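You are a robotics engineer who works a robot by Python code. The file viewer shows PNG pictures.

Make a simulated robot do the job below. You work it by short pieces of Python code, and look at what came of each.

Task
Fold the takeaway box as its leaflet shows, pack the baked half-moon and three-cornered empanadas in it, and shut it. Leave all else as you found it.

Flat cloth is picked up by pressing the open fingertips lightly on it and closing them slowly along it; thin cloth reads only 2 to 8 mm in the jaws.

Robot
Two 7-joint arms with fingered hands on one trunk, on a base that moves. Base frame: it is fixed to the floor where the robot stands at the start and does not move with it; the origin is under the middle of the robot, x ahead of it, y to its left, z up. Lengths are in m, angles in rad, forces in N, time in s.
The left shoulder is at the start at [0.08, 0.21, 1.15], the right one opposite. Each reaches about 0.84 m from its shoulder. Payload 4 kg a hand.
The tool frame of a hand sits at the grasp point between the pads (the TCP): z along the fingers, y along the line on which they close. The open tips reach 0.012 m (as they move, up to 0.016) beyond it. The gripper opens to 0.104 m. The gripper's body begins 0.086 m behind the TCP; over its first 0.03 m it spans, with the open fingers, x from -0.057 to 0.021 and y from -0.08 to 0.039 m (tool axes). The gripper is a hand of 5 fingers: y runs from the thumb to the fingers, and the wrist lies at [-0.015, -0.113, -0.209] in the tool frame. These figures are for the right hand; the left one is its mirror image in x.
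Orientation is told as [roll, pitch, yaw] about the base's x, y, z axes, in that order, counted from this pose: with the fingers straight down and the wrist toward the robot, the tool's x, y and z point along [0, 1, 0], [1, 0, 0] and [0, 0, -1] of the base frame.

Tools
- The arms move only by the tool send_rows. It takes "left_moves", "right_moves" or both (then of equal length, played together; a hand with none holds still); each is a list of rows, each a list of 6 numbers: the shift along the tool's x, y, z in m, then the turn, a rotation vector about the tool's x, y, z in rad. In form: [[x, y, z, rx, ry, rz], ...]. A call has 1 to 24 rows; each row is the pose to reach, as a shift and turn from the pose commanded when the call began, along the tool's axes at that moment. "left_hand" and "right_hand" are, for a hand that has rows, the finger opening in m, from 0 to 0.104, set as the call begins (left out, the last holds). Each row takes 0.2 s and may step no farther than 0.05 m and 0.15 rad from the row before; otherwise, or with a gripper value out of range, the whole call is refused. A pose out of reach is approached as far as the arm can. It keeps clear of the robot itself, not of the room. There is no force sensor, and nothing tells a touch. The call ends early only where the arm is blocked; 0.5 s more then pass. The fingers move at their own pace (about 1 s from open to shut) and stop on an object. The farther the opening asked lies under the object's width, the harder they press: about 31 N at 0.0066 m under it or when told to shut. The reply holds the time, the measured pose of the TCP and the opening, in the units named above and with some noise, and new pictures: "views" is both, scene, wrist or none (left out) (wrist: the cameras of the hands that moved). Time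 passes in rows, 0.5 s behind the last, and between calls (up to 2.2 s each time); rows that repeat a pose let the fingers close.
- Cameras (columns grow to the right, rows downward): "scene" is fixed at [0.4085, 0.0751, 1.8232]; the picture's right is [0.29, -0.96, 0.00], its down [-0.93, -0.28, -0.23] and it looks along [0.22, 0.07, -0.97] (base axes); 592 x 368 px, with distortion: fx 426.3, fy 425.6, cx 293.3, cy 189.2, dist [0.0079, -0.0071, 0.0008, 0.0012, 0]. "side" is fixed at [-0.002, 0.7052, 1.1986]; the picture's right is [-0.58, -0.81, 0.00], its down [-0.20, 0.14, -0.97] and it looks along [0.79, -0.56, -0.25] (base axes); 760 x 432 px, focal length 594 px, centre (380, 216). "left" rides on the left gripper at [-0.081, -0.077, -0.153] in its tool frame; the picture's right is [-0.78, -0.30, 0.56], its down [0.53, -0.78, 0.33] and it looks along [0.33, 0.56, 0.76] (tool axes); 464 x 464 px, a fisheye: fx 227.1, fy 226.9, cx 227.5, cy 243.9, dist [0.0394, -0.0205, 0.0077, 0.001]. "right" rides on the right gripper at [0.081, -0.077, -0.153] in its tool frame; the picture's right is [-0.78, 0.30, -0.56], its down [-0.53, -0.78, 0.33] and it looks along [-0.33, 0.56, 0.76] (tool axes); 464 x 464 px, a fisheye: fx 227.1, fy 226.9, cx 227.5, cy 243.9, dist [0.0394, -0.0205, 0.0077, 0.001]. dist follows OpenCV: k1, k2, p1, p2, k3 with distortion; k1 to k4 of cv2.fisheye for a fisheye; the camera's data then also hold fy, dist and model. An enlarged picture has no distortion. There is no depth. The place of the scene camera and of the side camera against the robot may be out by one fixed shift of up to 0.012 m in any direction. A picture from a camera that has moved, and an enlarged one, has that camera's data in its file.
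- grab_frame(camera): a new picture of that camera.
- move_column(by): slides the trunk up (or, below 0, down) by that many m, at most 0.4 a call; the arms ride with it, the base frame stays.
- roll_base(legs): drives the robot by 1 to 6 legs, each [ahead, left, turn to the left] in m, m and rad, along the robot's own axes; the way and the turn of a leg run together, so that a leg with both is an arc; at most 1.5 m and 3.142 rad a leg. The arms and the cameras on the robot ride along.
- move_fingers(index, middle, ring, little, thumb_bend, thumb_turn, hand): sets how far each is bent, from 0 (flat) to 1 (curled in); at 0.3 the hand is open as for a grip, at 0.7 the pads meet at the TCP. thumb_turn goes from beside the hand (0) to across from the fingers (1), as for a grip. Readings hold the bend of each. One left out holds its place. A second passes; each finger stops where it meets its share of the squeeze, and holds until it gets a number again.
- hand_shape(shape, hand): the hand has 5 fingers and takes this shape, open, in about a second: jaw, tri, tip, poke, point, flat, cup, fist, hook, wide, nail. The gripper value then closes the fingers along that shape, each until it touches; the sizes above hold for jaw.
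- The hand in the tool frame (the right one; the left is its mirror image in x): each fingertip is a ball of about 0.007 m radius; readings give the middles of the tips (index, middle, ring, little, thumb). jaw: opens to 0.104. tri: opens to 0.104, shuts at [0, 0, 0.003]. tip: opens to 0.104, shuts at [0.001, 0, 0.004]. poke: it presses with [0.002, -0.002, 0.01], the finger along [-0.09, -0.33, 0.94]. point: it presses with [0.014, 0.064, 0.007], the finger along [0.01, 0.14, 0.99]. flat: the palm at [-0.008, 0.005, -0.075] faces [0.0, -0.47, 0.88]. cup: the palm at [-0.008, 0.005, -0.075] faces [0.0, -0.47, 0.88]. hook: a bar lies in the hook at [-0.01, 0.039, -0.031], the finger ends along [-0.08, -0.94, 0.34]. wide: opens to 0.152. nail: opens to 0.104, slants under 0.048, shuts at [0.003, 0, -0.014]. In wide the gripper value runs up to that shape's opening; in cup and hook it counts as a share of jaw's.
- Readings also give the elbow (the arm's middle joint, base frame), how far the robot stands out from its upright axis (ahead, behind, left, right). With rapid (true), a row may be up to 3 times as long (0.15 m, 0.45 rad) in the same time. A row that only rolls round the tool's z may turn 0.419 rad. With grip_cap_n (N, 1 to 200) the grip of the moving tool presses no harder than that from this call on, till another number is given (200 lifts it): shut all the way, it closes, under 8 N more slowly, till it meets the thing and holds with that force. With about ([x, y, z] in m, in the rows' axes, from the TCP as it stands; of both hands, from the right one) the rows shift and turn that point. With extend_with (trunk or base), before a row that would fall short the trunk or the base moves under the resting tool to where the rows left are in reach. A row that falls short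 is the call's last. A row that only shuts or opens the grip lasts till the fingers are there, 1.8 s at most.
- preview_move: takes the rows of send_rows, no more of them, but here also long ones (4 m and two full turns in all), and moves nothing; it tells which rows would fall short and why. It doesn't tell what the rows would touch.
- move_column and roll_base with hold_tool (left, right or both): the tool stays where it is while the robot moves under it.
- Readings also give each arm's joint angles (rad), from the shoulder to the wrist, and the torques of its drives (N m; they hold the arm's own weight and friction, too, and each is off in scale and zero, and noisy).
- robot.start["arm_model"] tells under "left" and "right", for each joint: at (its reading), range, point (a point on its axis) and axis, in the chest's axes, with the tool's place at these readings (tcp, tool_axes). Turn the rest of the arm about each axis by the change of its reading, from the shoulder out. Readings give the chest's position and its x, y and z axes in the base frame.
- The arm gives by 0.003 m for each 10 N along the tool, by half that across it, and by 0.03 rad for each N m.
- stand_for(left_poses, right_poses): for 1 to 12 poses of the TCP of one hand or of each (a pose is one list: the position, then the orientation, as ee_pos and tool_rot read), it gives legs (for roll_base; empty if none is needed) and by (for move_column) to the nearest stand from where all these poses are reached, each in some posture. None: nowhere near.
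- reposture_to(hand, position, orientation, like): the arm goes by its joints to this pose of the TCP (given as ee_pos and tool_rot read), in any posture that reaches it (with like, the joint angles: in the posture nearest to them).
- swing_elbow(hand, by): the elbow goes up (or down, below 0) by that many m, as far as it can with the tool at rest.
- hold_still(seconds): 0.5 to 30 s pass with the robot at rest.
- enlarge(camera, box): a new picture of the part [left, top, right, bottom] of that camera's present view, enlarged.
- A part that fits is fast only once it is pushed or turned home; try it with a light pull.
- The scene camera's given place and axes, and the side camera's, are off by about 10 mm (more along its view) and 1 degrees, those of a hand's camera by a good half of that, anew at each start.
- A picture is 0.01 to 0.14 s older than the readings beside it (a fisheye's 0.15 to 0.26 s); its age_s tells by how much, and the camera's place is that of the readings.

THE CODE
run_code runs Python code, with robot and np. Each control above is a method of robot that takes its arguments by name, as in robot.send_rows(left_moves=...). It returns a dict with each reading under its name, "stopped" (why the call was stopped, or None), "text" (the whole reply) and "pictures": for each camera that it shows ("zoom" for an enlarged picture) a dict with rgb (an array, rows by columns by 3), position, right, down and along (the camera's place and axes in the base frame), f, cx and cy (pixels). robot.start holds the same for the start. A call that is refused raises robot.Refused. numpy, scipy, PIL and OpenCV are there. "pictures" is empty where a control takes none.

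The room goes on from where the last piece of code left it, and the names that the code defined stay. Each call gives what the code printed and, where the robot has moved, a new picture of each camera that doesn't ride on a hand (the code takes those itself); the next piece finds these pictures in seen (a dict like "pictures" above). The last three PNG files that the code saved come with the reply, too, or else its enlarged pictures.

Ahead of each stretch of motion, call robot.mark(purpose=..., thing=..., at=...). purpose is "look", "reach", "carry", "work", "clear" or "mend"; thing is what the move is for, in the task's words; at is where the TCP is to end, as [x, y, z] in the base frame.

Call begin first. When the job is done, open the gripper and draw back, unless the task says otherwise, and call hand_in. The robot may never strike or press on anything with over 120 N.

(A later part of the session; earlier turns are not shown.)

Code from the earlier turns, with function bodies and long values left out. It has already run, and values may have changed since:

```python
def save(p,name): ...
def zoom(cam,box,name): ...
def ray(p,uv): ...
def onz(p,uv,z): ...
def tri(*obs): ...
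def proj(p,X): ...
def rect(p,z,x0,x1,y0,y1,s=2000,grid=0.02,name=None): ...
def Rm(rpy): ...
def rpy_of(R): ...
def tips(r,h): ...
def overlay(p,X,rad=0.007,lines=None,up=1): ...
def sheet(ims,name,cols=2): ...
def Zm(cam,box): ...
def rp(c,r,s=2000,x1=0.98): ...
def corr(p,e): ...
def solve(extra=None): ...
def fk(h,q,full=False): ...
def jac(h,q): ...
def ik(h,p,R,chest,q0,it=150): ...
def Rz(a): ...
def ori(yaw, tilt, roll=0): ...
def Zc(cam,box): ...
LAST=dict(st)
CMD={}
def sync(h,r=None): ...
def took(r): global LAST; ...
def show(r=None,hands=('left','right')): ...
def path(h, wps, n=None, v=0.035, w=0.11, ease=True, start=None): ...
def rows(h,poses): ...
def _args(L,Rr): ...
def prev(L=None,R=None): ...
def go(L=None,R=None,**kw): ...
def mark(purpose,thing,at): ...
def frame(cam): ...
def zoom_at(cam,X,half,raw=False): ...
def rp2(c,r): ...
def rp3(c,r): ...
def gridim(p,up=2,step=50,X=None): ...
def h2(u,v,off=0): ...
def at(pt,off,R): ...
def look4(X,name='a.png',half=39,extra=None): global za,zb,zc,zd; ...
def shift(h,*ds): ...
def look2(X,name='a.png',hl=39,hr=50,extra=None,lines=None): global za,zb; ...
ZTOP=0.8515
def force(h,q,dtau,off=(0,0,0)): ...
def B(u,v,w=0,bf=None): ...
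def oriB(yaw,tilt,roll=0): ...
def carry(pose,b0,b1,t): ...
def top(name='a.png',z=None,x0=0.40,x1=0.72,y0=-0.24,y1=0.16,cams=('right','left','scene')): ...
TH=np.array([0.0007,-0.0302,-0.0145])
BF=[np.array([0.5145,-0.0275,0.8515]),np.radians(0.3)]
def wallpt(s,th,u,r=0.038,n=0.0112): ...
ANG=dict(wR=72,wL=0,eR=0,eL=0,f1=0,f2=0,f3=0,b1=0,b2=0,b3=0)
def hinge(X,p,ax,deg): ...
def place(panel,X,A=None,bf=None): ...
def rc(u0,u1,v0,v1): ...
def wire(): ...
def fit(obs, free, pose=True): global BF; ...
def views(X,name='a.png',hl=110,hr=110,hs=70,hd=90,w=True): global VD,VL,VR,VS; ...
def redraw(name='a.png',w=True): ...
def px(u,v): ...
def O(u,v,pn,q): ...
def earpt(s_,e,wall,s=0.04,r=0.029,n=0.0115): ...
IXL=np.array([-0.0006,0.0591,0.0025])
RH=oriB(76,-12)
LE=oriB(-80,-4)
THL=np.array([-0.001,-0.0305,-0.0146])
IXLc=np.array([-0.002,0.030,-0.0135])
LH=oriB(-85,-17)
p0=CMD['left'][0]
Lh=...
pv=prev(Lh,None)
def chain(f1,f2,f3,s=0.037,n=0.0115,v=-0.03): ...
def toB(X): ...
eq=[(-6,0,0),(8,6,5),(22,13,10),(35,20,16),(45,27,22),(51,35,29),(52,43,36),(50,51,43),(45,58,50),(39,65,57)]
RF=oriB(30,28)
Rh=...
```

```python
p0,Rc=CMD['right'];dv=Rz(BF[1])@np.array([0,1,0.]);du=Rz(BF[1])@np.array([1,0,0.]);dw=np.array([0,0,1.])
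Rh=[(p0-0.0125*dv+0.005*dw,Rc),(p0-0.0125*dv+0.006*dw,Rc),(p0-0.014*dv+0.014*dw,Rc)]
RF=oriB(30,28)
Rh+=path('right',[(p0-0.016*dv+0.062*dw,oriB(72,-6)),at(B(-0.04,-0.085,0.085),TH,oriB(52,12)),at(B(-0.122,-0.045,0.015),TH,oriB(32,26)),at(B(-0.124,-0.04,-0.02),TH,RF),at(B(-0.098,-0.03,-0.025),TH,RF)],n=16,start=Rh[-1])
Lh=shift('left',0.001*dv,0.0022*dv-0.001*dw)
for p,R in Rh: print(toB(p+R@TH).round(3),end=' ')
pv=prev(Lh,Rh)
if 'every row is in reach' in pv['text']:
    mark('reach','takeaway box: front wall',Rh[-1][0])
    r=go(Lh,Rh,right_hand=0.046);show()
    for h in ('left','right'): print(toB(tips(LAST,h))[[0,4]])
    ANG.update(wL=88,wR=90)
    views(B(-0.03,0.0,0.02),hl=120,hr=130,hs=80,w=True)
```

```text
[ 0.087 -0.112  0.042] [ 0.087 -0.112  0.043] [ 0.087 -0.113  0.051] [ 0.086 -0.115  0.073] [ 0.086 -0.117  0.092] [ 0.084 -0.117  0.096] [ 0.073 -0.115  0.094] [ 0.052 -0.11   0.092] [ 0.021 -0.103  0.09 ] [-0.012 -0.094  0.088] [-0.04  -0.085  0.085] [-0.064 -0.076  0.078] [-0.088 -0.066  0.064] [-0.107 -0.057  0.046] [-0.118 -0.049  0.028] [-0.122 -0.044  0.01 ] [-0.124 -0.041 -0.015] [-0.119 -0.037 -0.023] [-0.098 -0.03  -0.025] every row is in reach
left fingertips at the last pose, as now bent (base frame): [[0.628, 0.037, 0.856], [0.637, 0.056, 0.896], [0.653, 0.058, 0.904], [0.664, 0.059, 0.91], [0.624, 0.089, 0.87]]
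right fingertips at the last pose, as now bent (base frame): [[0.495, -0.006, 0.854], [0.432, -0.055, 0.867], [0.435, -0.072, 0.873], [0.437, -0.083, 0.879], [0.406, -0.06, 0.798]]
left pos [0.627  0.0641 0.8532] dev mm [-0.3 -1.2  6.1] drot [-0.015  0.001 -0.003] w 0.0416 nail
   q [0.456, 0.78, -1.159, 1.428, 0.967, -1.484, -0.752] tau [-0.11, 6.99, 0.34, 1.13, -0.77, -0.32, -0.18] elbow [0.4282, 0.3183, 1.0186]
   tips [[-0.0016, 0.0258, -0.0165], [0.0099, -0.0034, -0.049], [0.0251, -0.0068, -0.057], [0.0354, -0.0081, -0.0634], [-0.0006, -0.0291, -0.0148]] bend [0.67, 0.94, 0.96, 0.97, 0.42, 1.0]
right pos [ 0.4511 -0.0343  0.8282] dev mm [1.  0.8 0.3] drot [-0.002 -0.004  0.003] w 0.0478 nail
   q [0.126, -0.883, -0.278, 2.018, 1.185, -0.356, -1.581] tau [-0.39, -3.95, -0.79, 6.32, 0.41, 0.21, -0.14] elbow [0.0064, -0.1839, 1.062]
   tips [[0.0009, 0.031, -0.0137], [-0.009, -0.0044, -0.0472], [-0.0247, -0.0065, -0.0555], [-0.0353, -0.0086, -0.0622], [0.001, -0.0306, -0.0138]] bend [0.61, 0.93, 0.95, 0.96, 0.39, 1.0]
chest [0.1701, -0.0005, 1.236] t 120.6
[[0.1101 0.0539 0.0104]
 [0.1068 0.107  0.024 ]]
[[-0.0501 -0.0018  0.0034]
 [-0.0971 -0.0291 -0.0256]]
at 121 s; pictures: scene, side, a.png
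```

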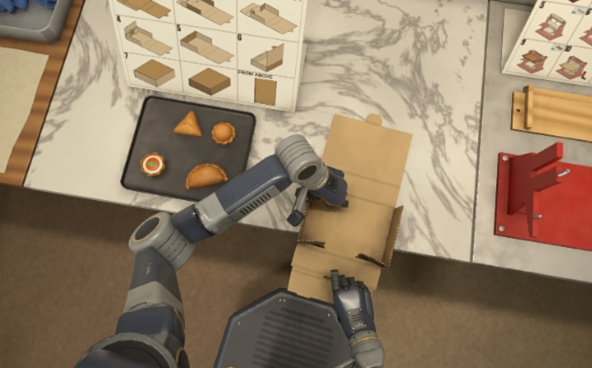

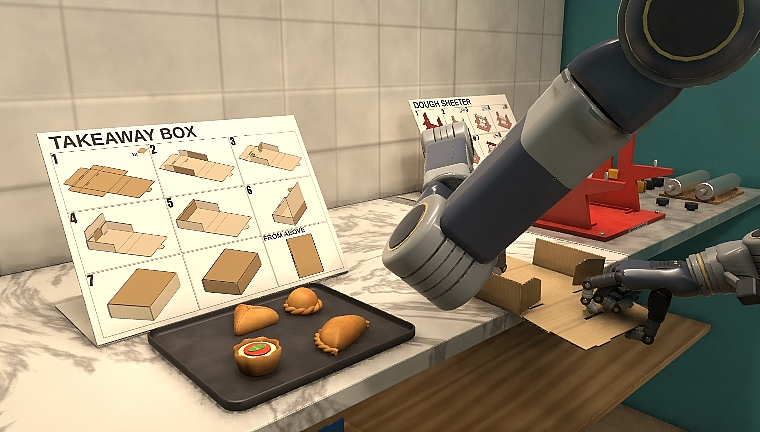

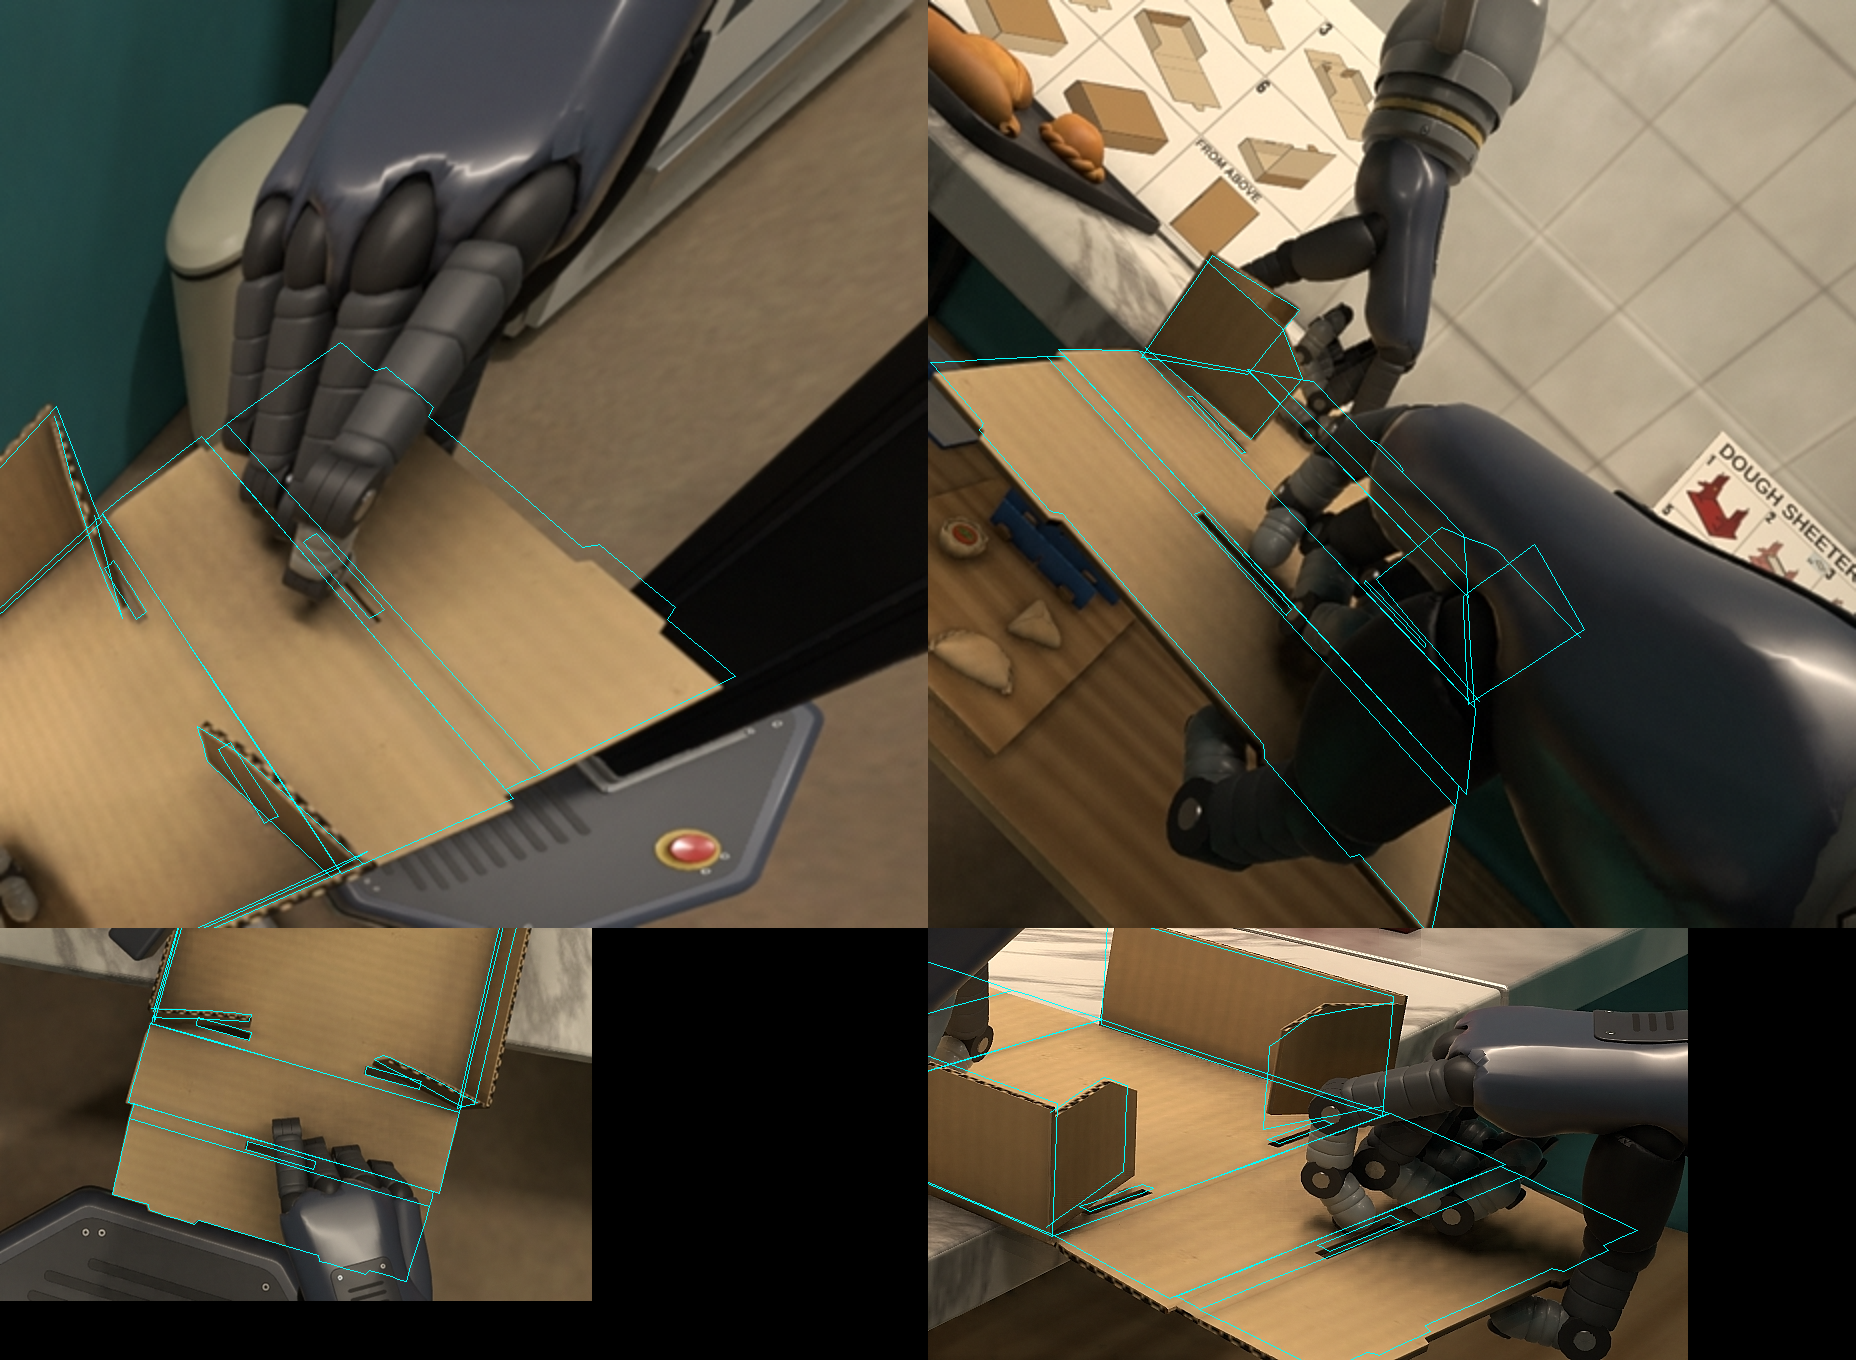

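```python
Rh=[at(chain(*q,s=0.037,v=-0.03),TH,oriB(yw,28)) for q,yw in zip([(-2,1,1),(10,6,5),(23,13,10),(35,20,16),(45,27,22),(51,34,28)],(30,29,28,27,26,25))]
pv=prev(None,Rh)
if 'every row is in reach' in pv['text']:
    mark('work','takeaway box: front wall',Rh[-1][0])
    r=go(None,Rh);show()
    ANG.update(wL=90,wR=82,f1=51,f2=34,f3=28)
    views(B(-0.01,0.0,0.04),hl=100,hr=130,hs=70,hd=80,w=True)
```

```text
every row is in reach
right fingertips at the last pose, as now bent (base frame): [[0.54, -0.026, 0.963], [0.503, -0.055, 0.976], [0.504, -0.072, 0.982], [0.505, -0.084, 0.988], [0.491, -0.049, 0.935]]
left pos [0.6272 0.0642 0.8532] dev mm [-0.1 -1.1  6.1] drot [-0.015  0.001 -0.003] w 0.0416 nail
   q [0.457, 0.778, -1.161, 1.424, 0.965, -1.48, -0.754] tau [0.26, 6.73, 0.22, 1.49, -0.79, -0.29, -0.15] elbow [0.4277, 0.3175, 1.0196]
   tips [[-0.0016, 0.0258, -0.0165], [0.0099, -0.0034, -0.049], [0.0251, -0.0068, -0.057], [0.0354, -0.0081, -0.0634], [-0.0006, -0.0291, -0.0148]] bend [0.67, 0.94, 0.96, 0.97, 0.42, 1.0]
right pos [ 0.5224 -0.0355  0.9387] dev mm [0.  1.4 2. ] drot [-0.001  0.     0.005] w 0.0458 nail
   q [0.387, -0.707, -0.59, 2.3, 0.243, -0.67, -0.684] tau [-0.07, -2.39, -1.17, 6.68, 0.57, 1.49, -0.16] elbow [0.0533, -0.1469, 1.0213]
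   tips [[0.0009, 0.031, -0.0137], [-0.009, -0.0044, -0.0472], [-0.0247, -0.0065, -0.0555], [-0.0353, -0.0086, -0.0622], [0.0014, -0.0304, -0.0151]] bend [0.61, 0.93, 0.95, 0.96, 0.4, 1.0]
chest [0.1703, -0.0001, 1.2379] t 123.2
at 123 s; pictures: scene, side, a.png
```

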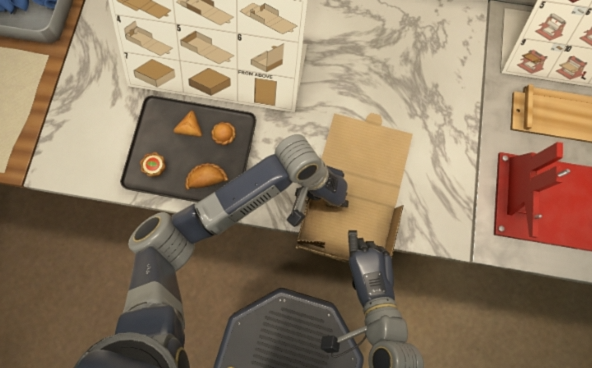

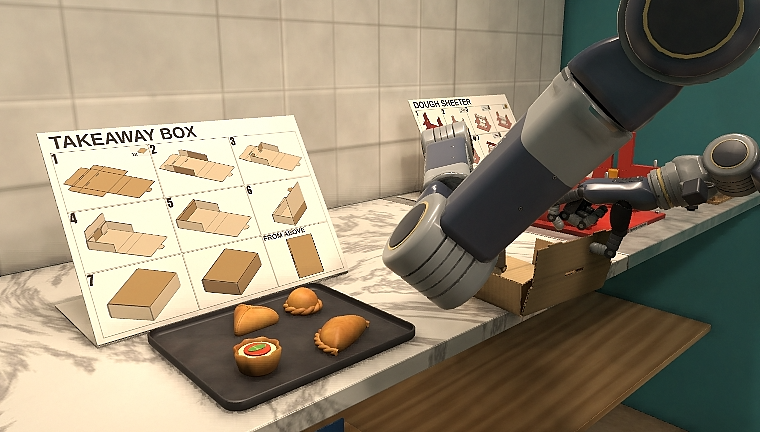

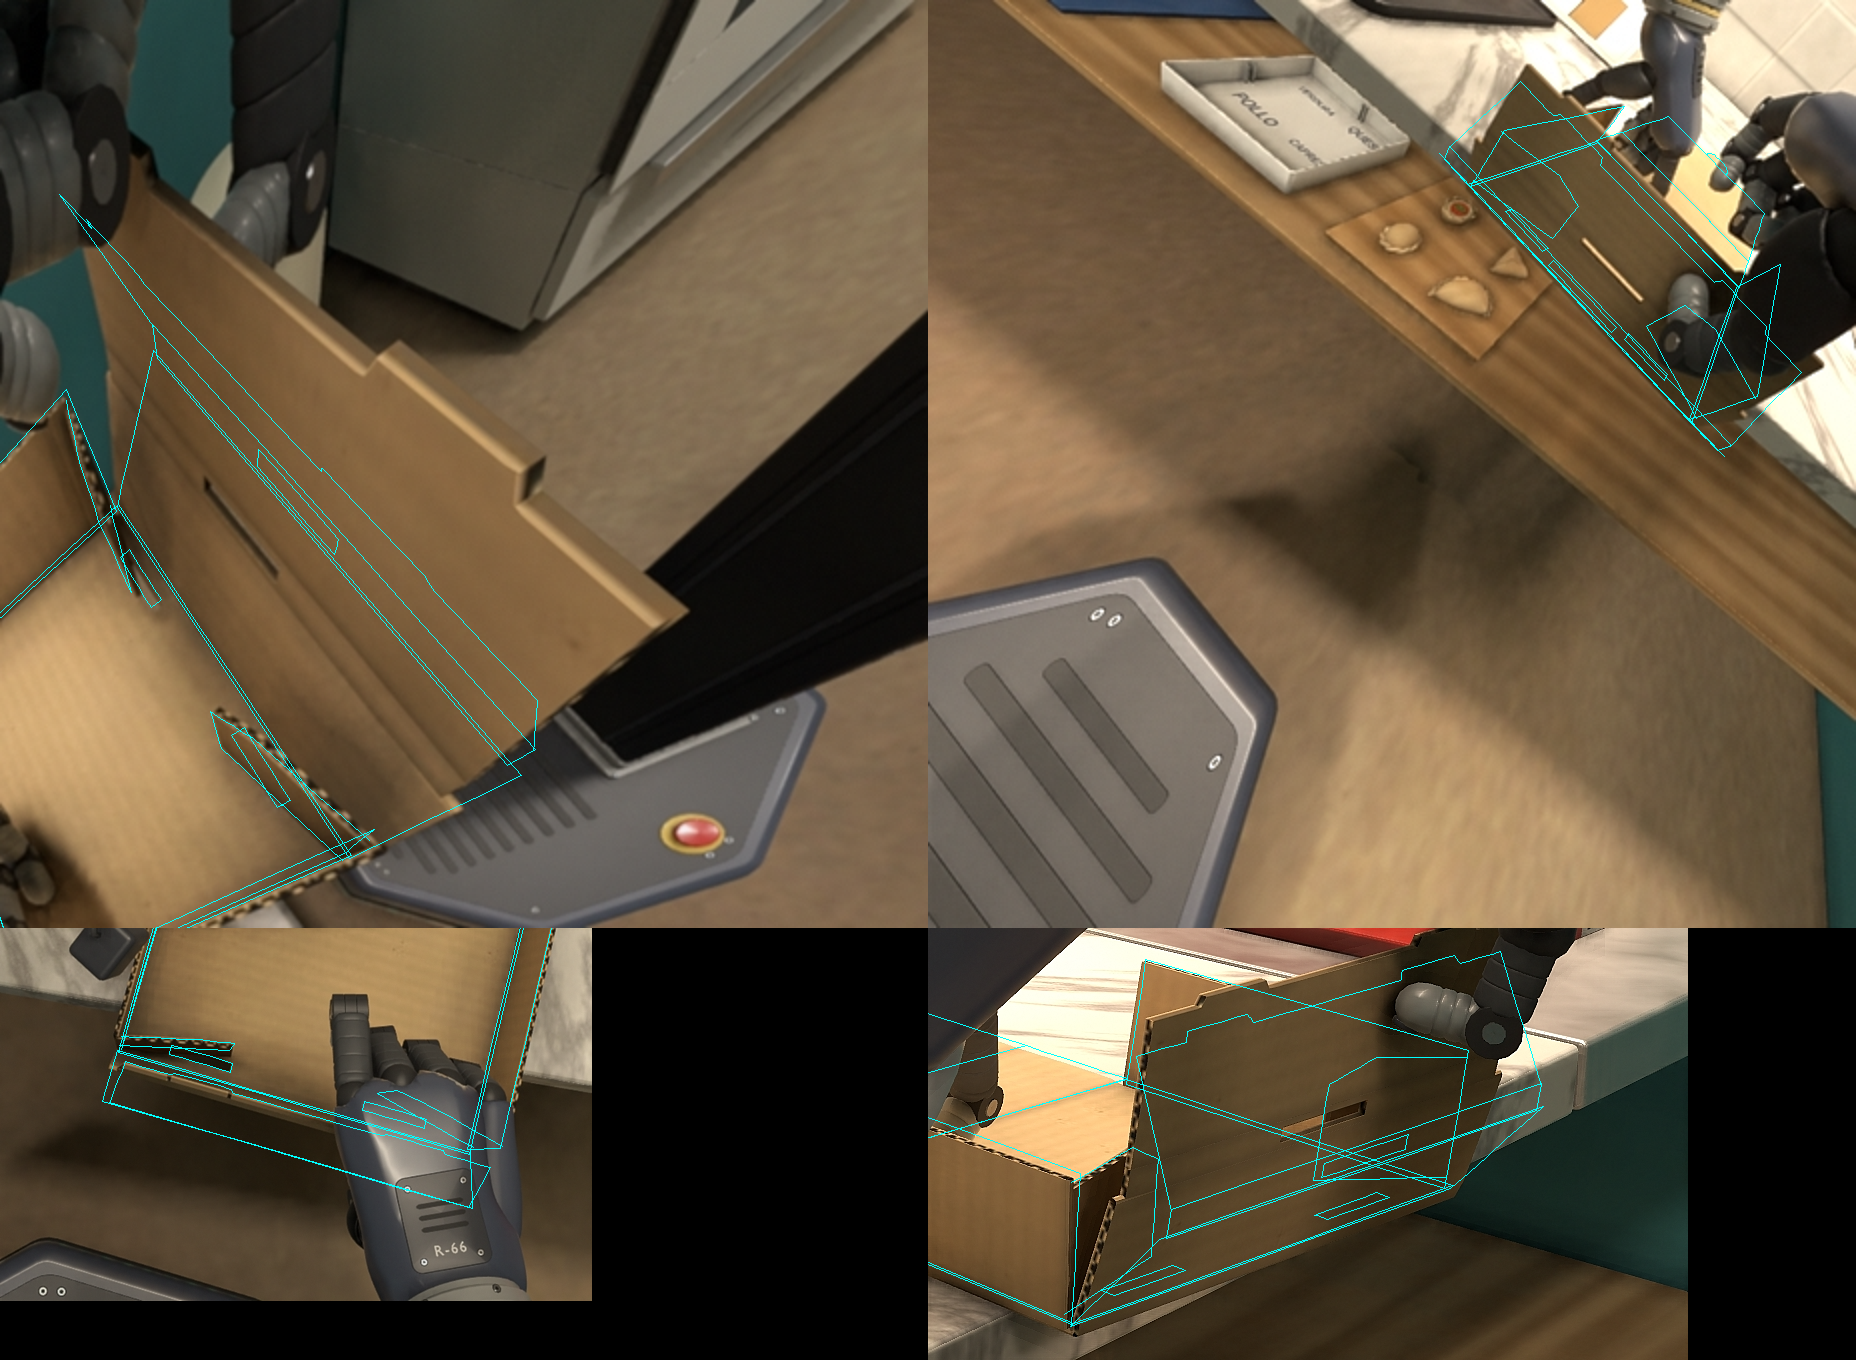

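```python
ANG.update(f1=73,f2=7,f3=2)
fit([O(1114,1198,'f1',(-0.0495,0.0975,-0.003)),O(1152,1021,'f3',(-0.105,0.0915,-0.003)),O(668,622,'f3',(-0.105,0.0915)),O(1325,1122,'f2',(-0.0545,0,-0.003)),O(241,528,'f2',(-0.0545,0)),O(1612,270,'f2',(-0.0545,0,-0.003)),O(1529,65,'f3',(-0.105,0.0915,-0.0015)),O(1074,1335,'base',(0,0.0975,-0.003)),O(1076,1184,'wL',(0.002,0.146,-0.003)),O(1145,962,'wR',(0.14,-0.146)),O(64,397,'wR',(0.002,-0.146,-0.0015))],['f1','f2','f3','wL','wR'],pose=False)
seq=[((84,9,2),0.031,-0.032,23,27),((90,17,4),0.032,-0.034,20,24),((90,33,9),0.033,-0.036,17,19),((90,50,15),0.033,-0.038,14,14),((89,64,22),0.032,-0.04,11,8),((87,74,30),0.031,-0.04,9,3),((84,79,37),0.030,-0.04,8,0)]
Rh=[at(chain(*q,s=s,v=v,n=0.012),TH,oriB(yw,tl)) for q,s,v,yw,tl in seq]
for p,R in Rh: print(toB(p+R@TH).round(3),end=' ')
pv=prev(None,Rh)
if 'every row is in reach' in pv['text']:
    mark('work','takeaway box: inner front wall',Rh[-1][0])
    r=go(None,Rh);show()
    ANG.update(f1=84,f2=79,f3=37)
    views(B(0.01,0.0,0.04),hl=100,hr=90,hs=60,hd=70,w=True)
```

```text
BF [ 0.5186 -0.0204  0.8515] 0.63 {'f1': np.float64(77.3), 'f2': np.float64(-19.2), 'f3': np.float64(30.9), 'wL': np.float64(89.5), 'wR': np.float64(83.4)} res mm [0.9 0.9 2.  1.1 3.1 1.6 2.2 0.8 2.5 0.9 2.1]
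[-0.013 -0.032  0.088] [ 0.004 -0.034  0.09 ] [ 0.019 -0.036  0.087] [ 0.032 -0.038  0.077] [ 0.038 -0.04   0.065] [ 0.038 -0.04   0.055] [ 0.035 -0.04   0.049] every row is in reach
right fingertips at the last pose, as now bent (base frame): [[0.613, -0.049, 0.901], [0.581, -0.064, 0.934], [0.581, -0.081, 0.942], [0.581, -0.092, 0.949], [0.554, -0.058, 0.901]]
left pos [0.6284 0.0646 0.8524] dev mm [ 1.1 -0.7  5.3] drot [-0.017  0.     0.001] w 0.0437 nail
   q [0.457, 0.777, -1.161, 1.424, 0.962, -1.478, -0.752] tau [0.14, 5.91, -0.49, 1.94, -0.55, -0.67, -0.18] elbow [0.4272, 0.3169, 1.0198]
   tips [[-0.0021, 0.0273, -0.0157], [0.0092, -0.0039, -0.0478], [0.025, -0.0077, -0.0559], [0.0357, -0.0086, -0.0619], [-0.0012, -0.0295, -0.0155]] bend [0.66, 0.94, 0.96, 0.97, 0.4, 1.0]
right pos [ 0.5865 -0.057   0.8899] dev mm [ 2.5 -0.8  3.6] drot [-0.003 -0.001 -0.002] w 0.0455 nail
   q [0.466, 0.133, -1.028, 1.998, -0.154, -1.475, 0.414] tau [0.1, 2.2, 0.75, 2.95, -0.18, -0.24, -0.26] elbow [0.266, -0.2369, 0.9412]
   tips [[0.0009, 0.031, -0.0137], [-0.009, -0.0044, -0.0472], [-0.0247, -0.0065, -0.0555], [-0.0353, -0.0086, -0.0622], [0.0011, -0.0298, -0.015]] bend [0.61, 0.93, 0.95, 0.96, 0.4, 1.0]
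chest [0.1722, 0.0002, 1.2381] t 125.5
at 126 s; pictures: scene, side, a.png
```

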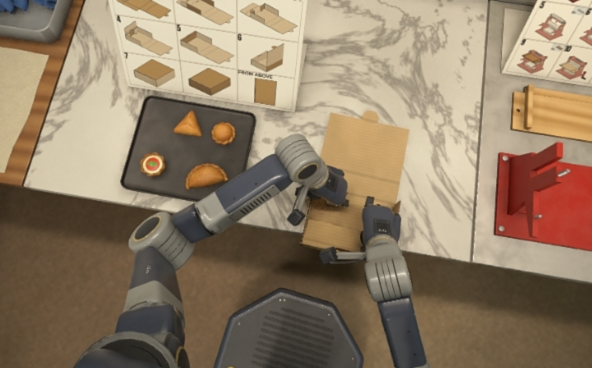

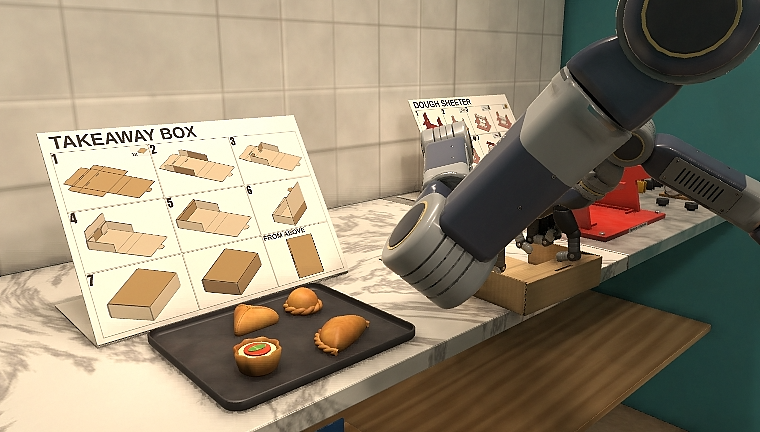

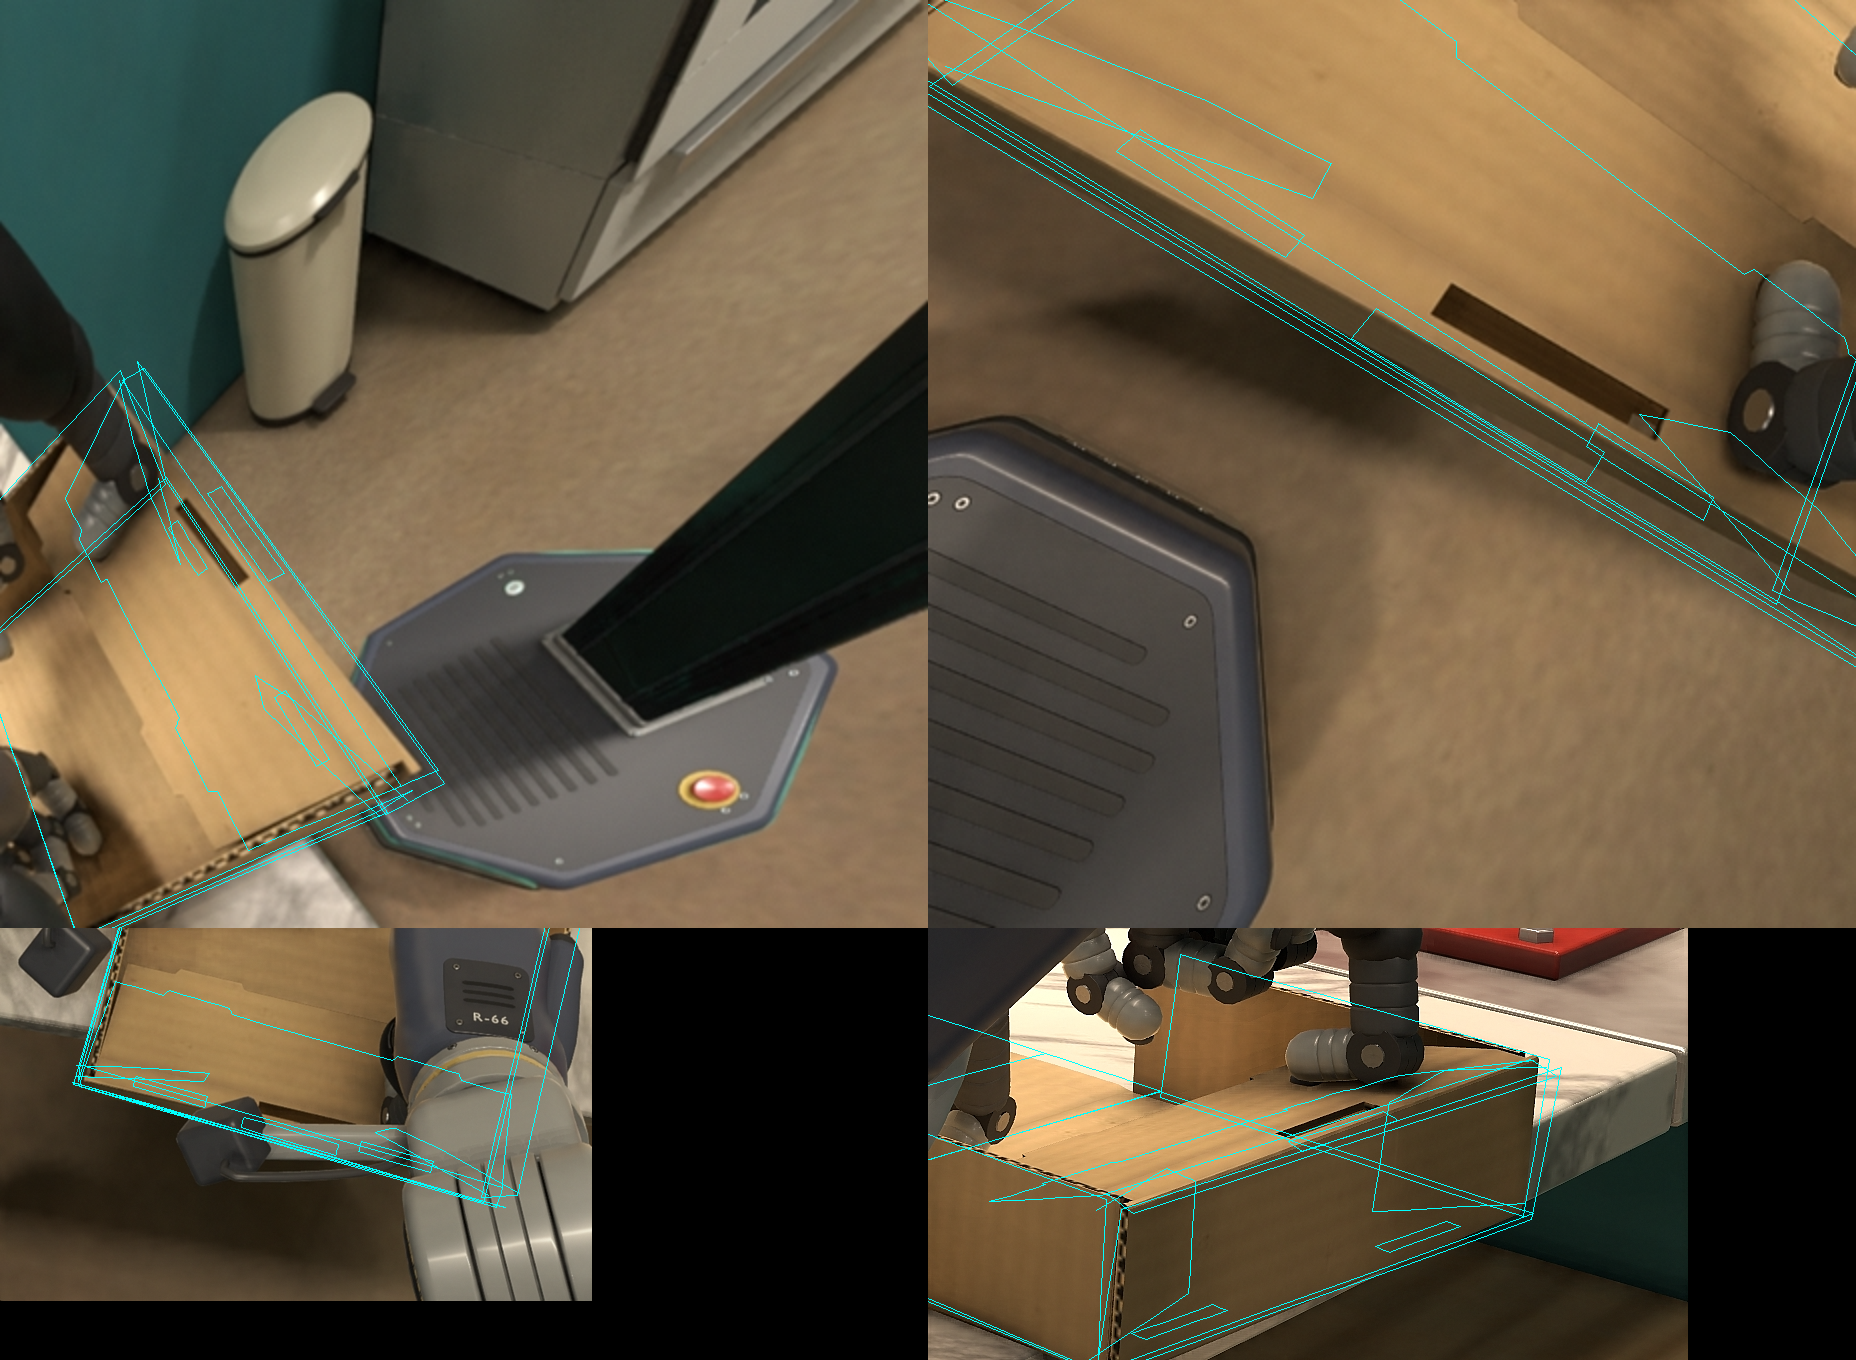

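```python
ANG.update(f1=88,f2=85,f3=20,wR=88)
views(B(0.02,0.0,0.03),hl=130,hr=140,hs=80,hd=85,w=False)
S3=Zc('scene',[290,100,450,280]);rect(S3,ZTOP,0.62,0.90,-0.16,0.12,s=2500,name='b.png');
```

```text
at 126 s; pictures: a.png, b.png
```

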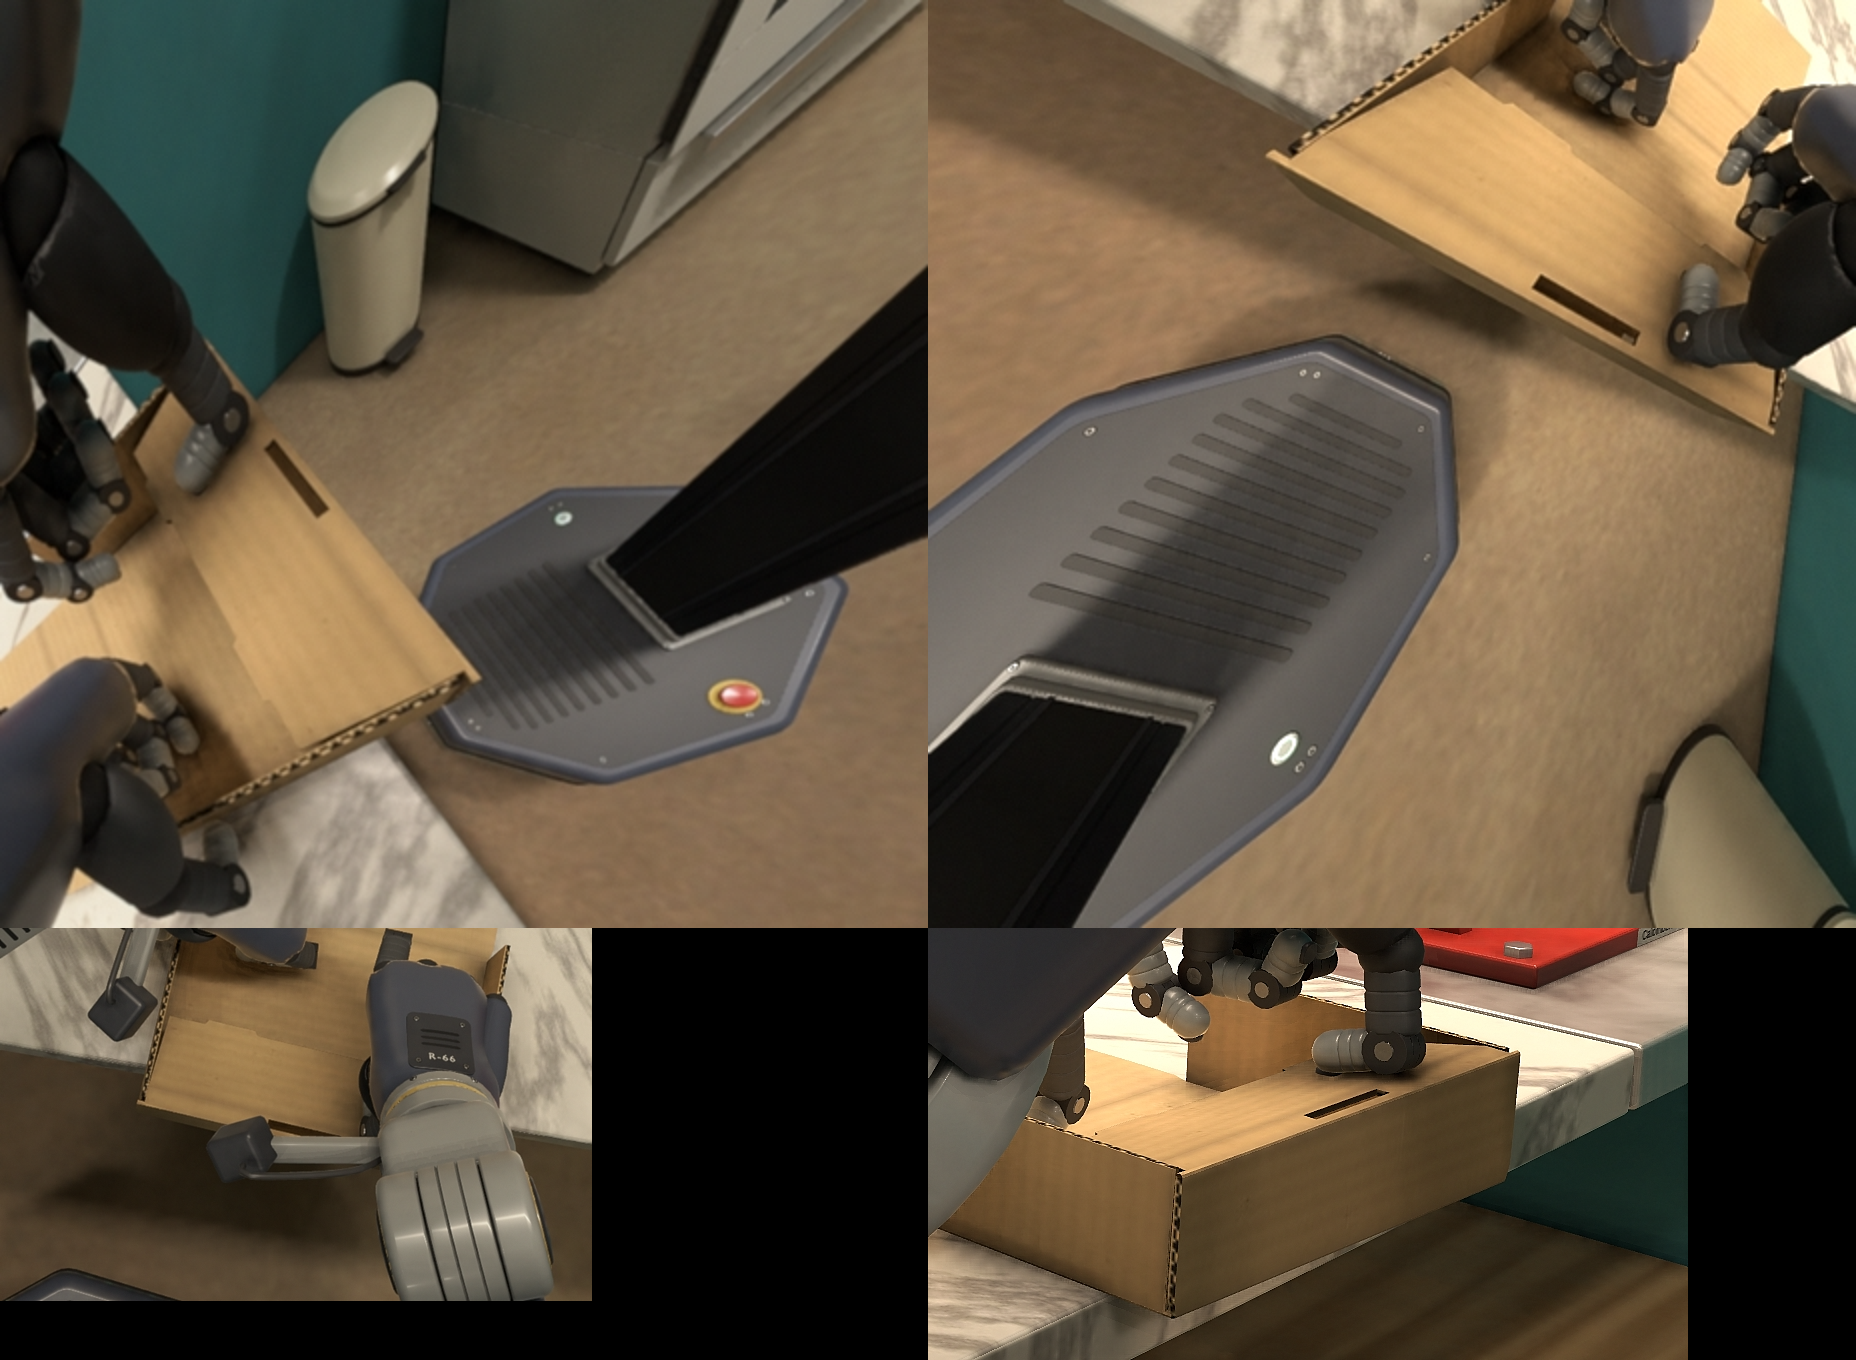

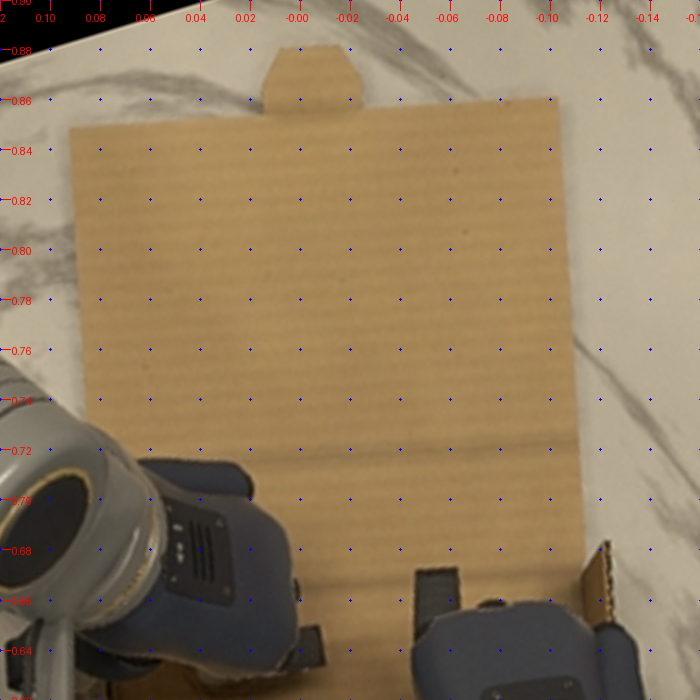

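```python
def OS(c,r,pn,q): return (S3,proj(S3,np.array([0.90-r/2500,0.12-c/2500,ZTOP]))[0],pn,q)
fit([OS(70,128,'b2',(0.331,0.098)),OS(558,97,'b2',(0.331,-0.098)),O(297,479,'f2',(-0.0545,0,-0.003)),O(1586,310,'f2',(-0.0545,0,-0.003)),O(1347,1104,'f2',(-0.0545,0,-0.003)),O(1176,1317,'base',(-0.002,0.0975,-0.003)),O(1266,153,'f1',(-0.0495,0.0975,-0.003)),O(1774,433,'f1',(-0.0495,-0.0975,-0.003)),O(1519,1053,'f1',(-0.0495,-0.0975,-0.003)),O(480,679,'f1',(-0.0495,0.0975,-0.003)),O(1450,68,'f3',(-0.105,0.0915,-0.003)),O(167,1017,'f3',(-0.105,0.0915,-0.003)),O(302,748,'f3',(-0.105,0.0915,-0.003)),O(508,946,'wR',(0.14,-0.146,-0.0015)),O(1299,141,'wL',(0.002,0.146,-0.0015))],['f1','f2','f3','wL','wR'])
print(toB(tips(LAST,'right'))[[0,4]],toB(tips(LAST,'left'))[[0,4]])
seq=[((88,72,18),0.028,-0.04,6,5),((85,58,14),0.030,-0.04,8,12),((76,50,11),0.032,-0.04,10,19),((62,46,10),0.033,-0.04,12,26),((48,44,9),0.033,-0.04,13,32)]
Rh=[at(chain(*q,s=s,v=v,n=0.0125),TH,oriB(yw,tl)) for q,s,v,yw,tl in seq]
Rh+=[(B(-0.035,-0.04,0.093),oriB(14,37)),(B(-0.06,-0.04,0.097),oriB(14,42))]
for p,R in Rh: print(toB(p+R@TH).round(3),end=' ')
pv=prev(None,Rh)
if 'every row is in reach' in pv['text']:
    mark('clear','takeaway box: inner front wall',Rh[-1][0])
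    r=go(None,Rh)
    mark('reach','takeaway box: inner front wall',Rh[-1][0])
    r=took(robot.hand_shape(shape='jaw',hand='right'));show()
    ANG.update(f1=48,f2=44,f3=9)
    views(B(-0.01,0.0,0.04),hl=100,hr=110,hs=60,hd=70,w=True)
```

```text
BF [ 0.5246 -0.0263  0.8515] 3.55 {'f1': np.float64(88.8), 'f2': np.float64(120.6), 'f3': np.float64(-21.8), 'wL': np.float64(91.9), 'wR': np.float64(90.9)} res mm [0.1 0.5 1.2 0.5 0.4 1.1 0.4 1.7 1.2 1.  1.2 1.6 0.7 0.6 1.4]
[[ 0.0907 -0.0308  0.0521]
 [ 0.0301 -0.0359  0.0534]] [[0.1082 0.0537 0.0084]
 [0.1073 0.1084 0.024 ]]
[ 0.034 -0.04   0.062] [ 0.026 -0.04   0.075] [ 0.009 -0.04   0.083] [-0.015 -0.04   0.085] [-0.038 -0.04   0.079] [-0.067 -0.047  0.086] [-0.091 -0.047  0.088] every row is in reach
right fingertips at the last pose, as now bent (base frame): [[0.479, -0.064, 0.979], [0.437, -0.088, 0.981], [0.434, -0.105, 0.985], [0.433, -0.117, 0.989], [0.437, -0.077, 0.94]]
left pos [0.6283 0.0669 0.8545] dev mm [1.  1.6 7.4] drot [-0.023 -0.003 -0.002] w 0.0458 nail
   q [0.463, 0.78, -1.157, 1.428, 0.969, -1.484, -0.759] tau [-1.92, 4.61, -1.51, 1.31, -0.1, 0.44, -0.07] elbow [0.4244, 0.3169, 1.0175]
   tips [[-0.0005, 0.0299, -0.0138], [0.0096, -0.0036, -0.0475], [0.025, -0.0077, -0.0559], [0.0371, -0.0081, -0.0621], [-0.0009, -0.0307, -0.0147]] bend [0.61, 0.93, 0.95, 0.96, 0.39, 1.0]
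right pos [ 0.468  -0.0687  0.9472] dev mm [ 0.8  1.3 -1.3] drot [0.001 0.003 0.003] w 0.0954 jaw
   q [-0.103, -1.049, -0.297, 2.269, -0.007, 0.131, -0.251] tau [-0.1, -4.8, -0.81, 6.69, -0.14, 1.49, -0.12] elbow [-0.0179, -0.2452, 1.1027]
   tips [[0.0058, 0.0578, 0.0026], [-0.0111, 0.0549, 0.0041], [-0.0279, 0.0532, 0.0027], [-0.0429, 0.0482, -0.0136], [-0.0005, -0.0593, 0.0019]] bend [0.31, 0.33, 0.35, 0.41, 0.29, 0.98]
chest [0.1683, 0.0009, 1.2366] t 128.9
at 129 s; pictures: scene, side, a.png
```

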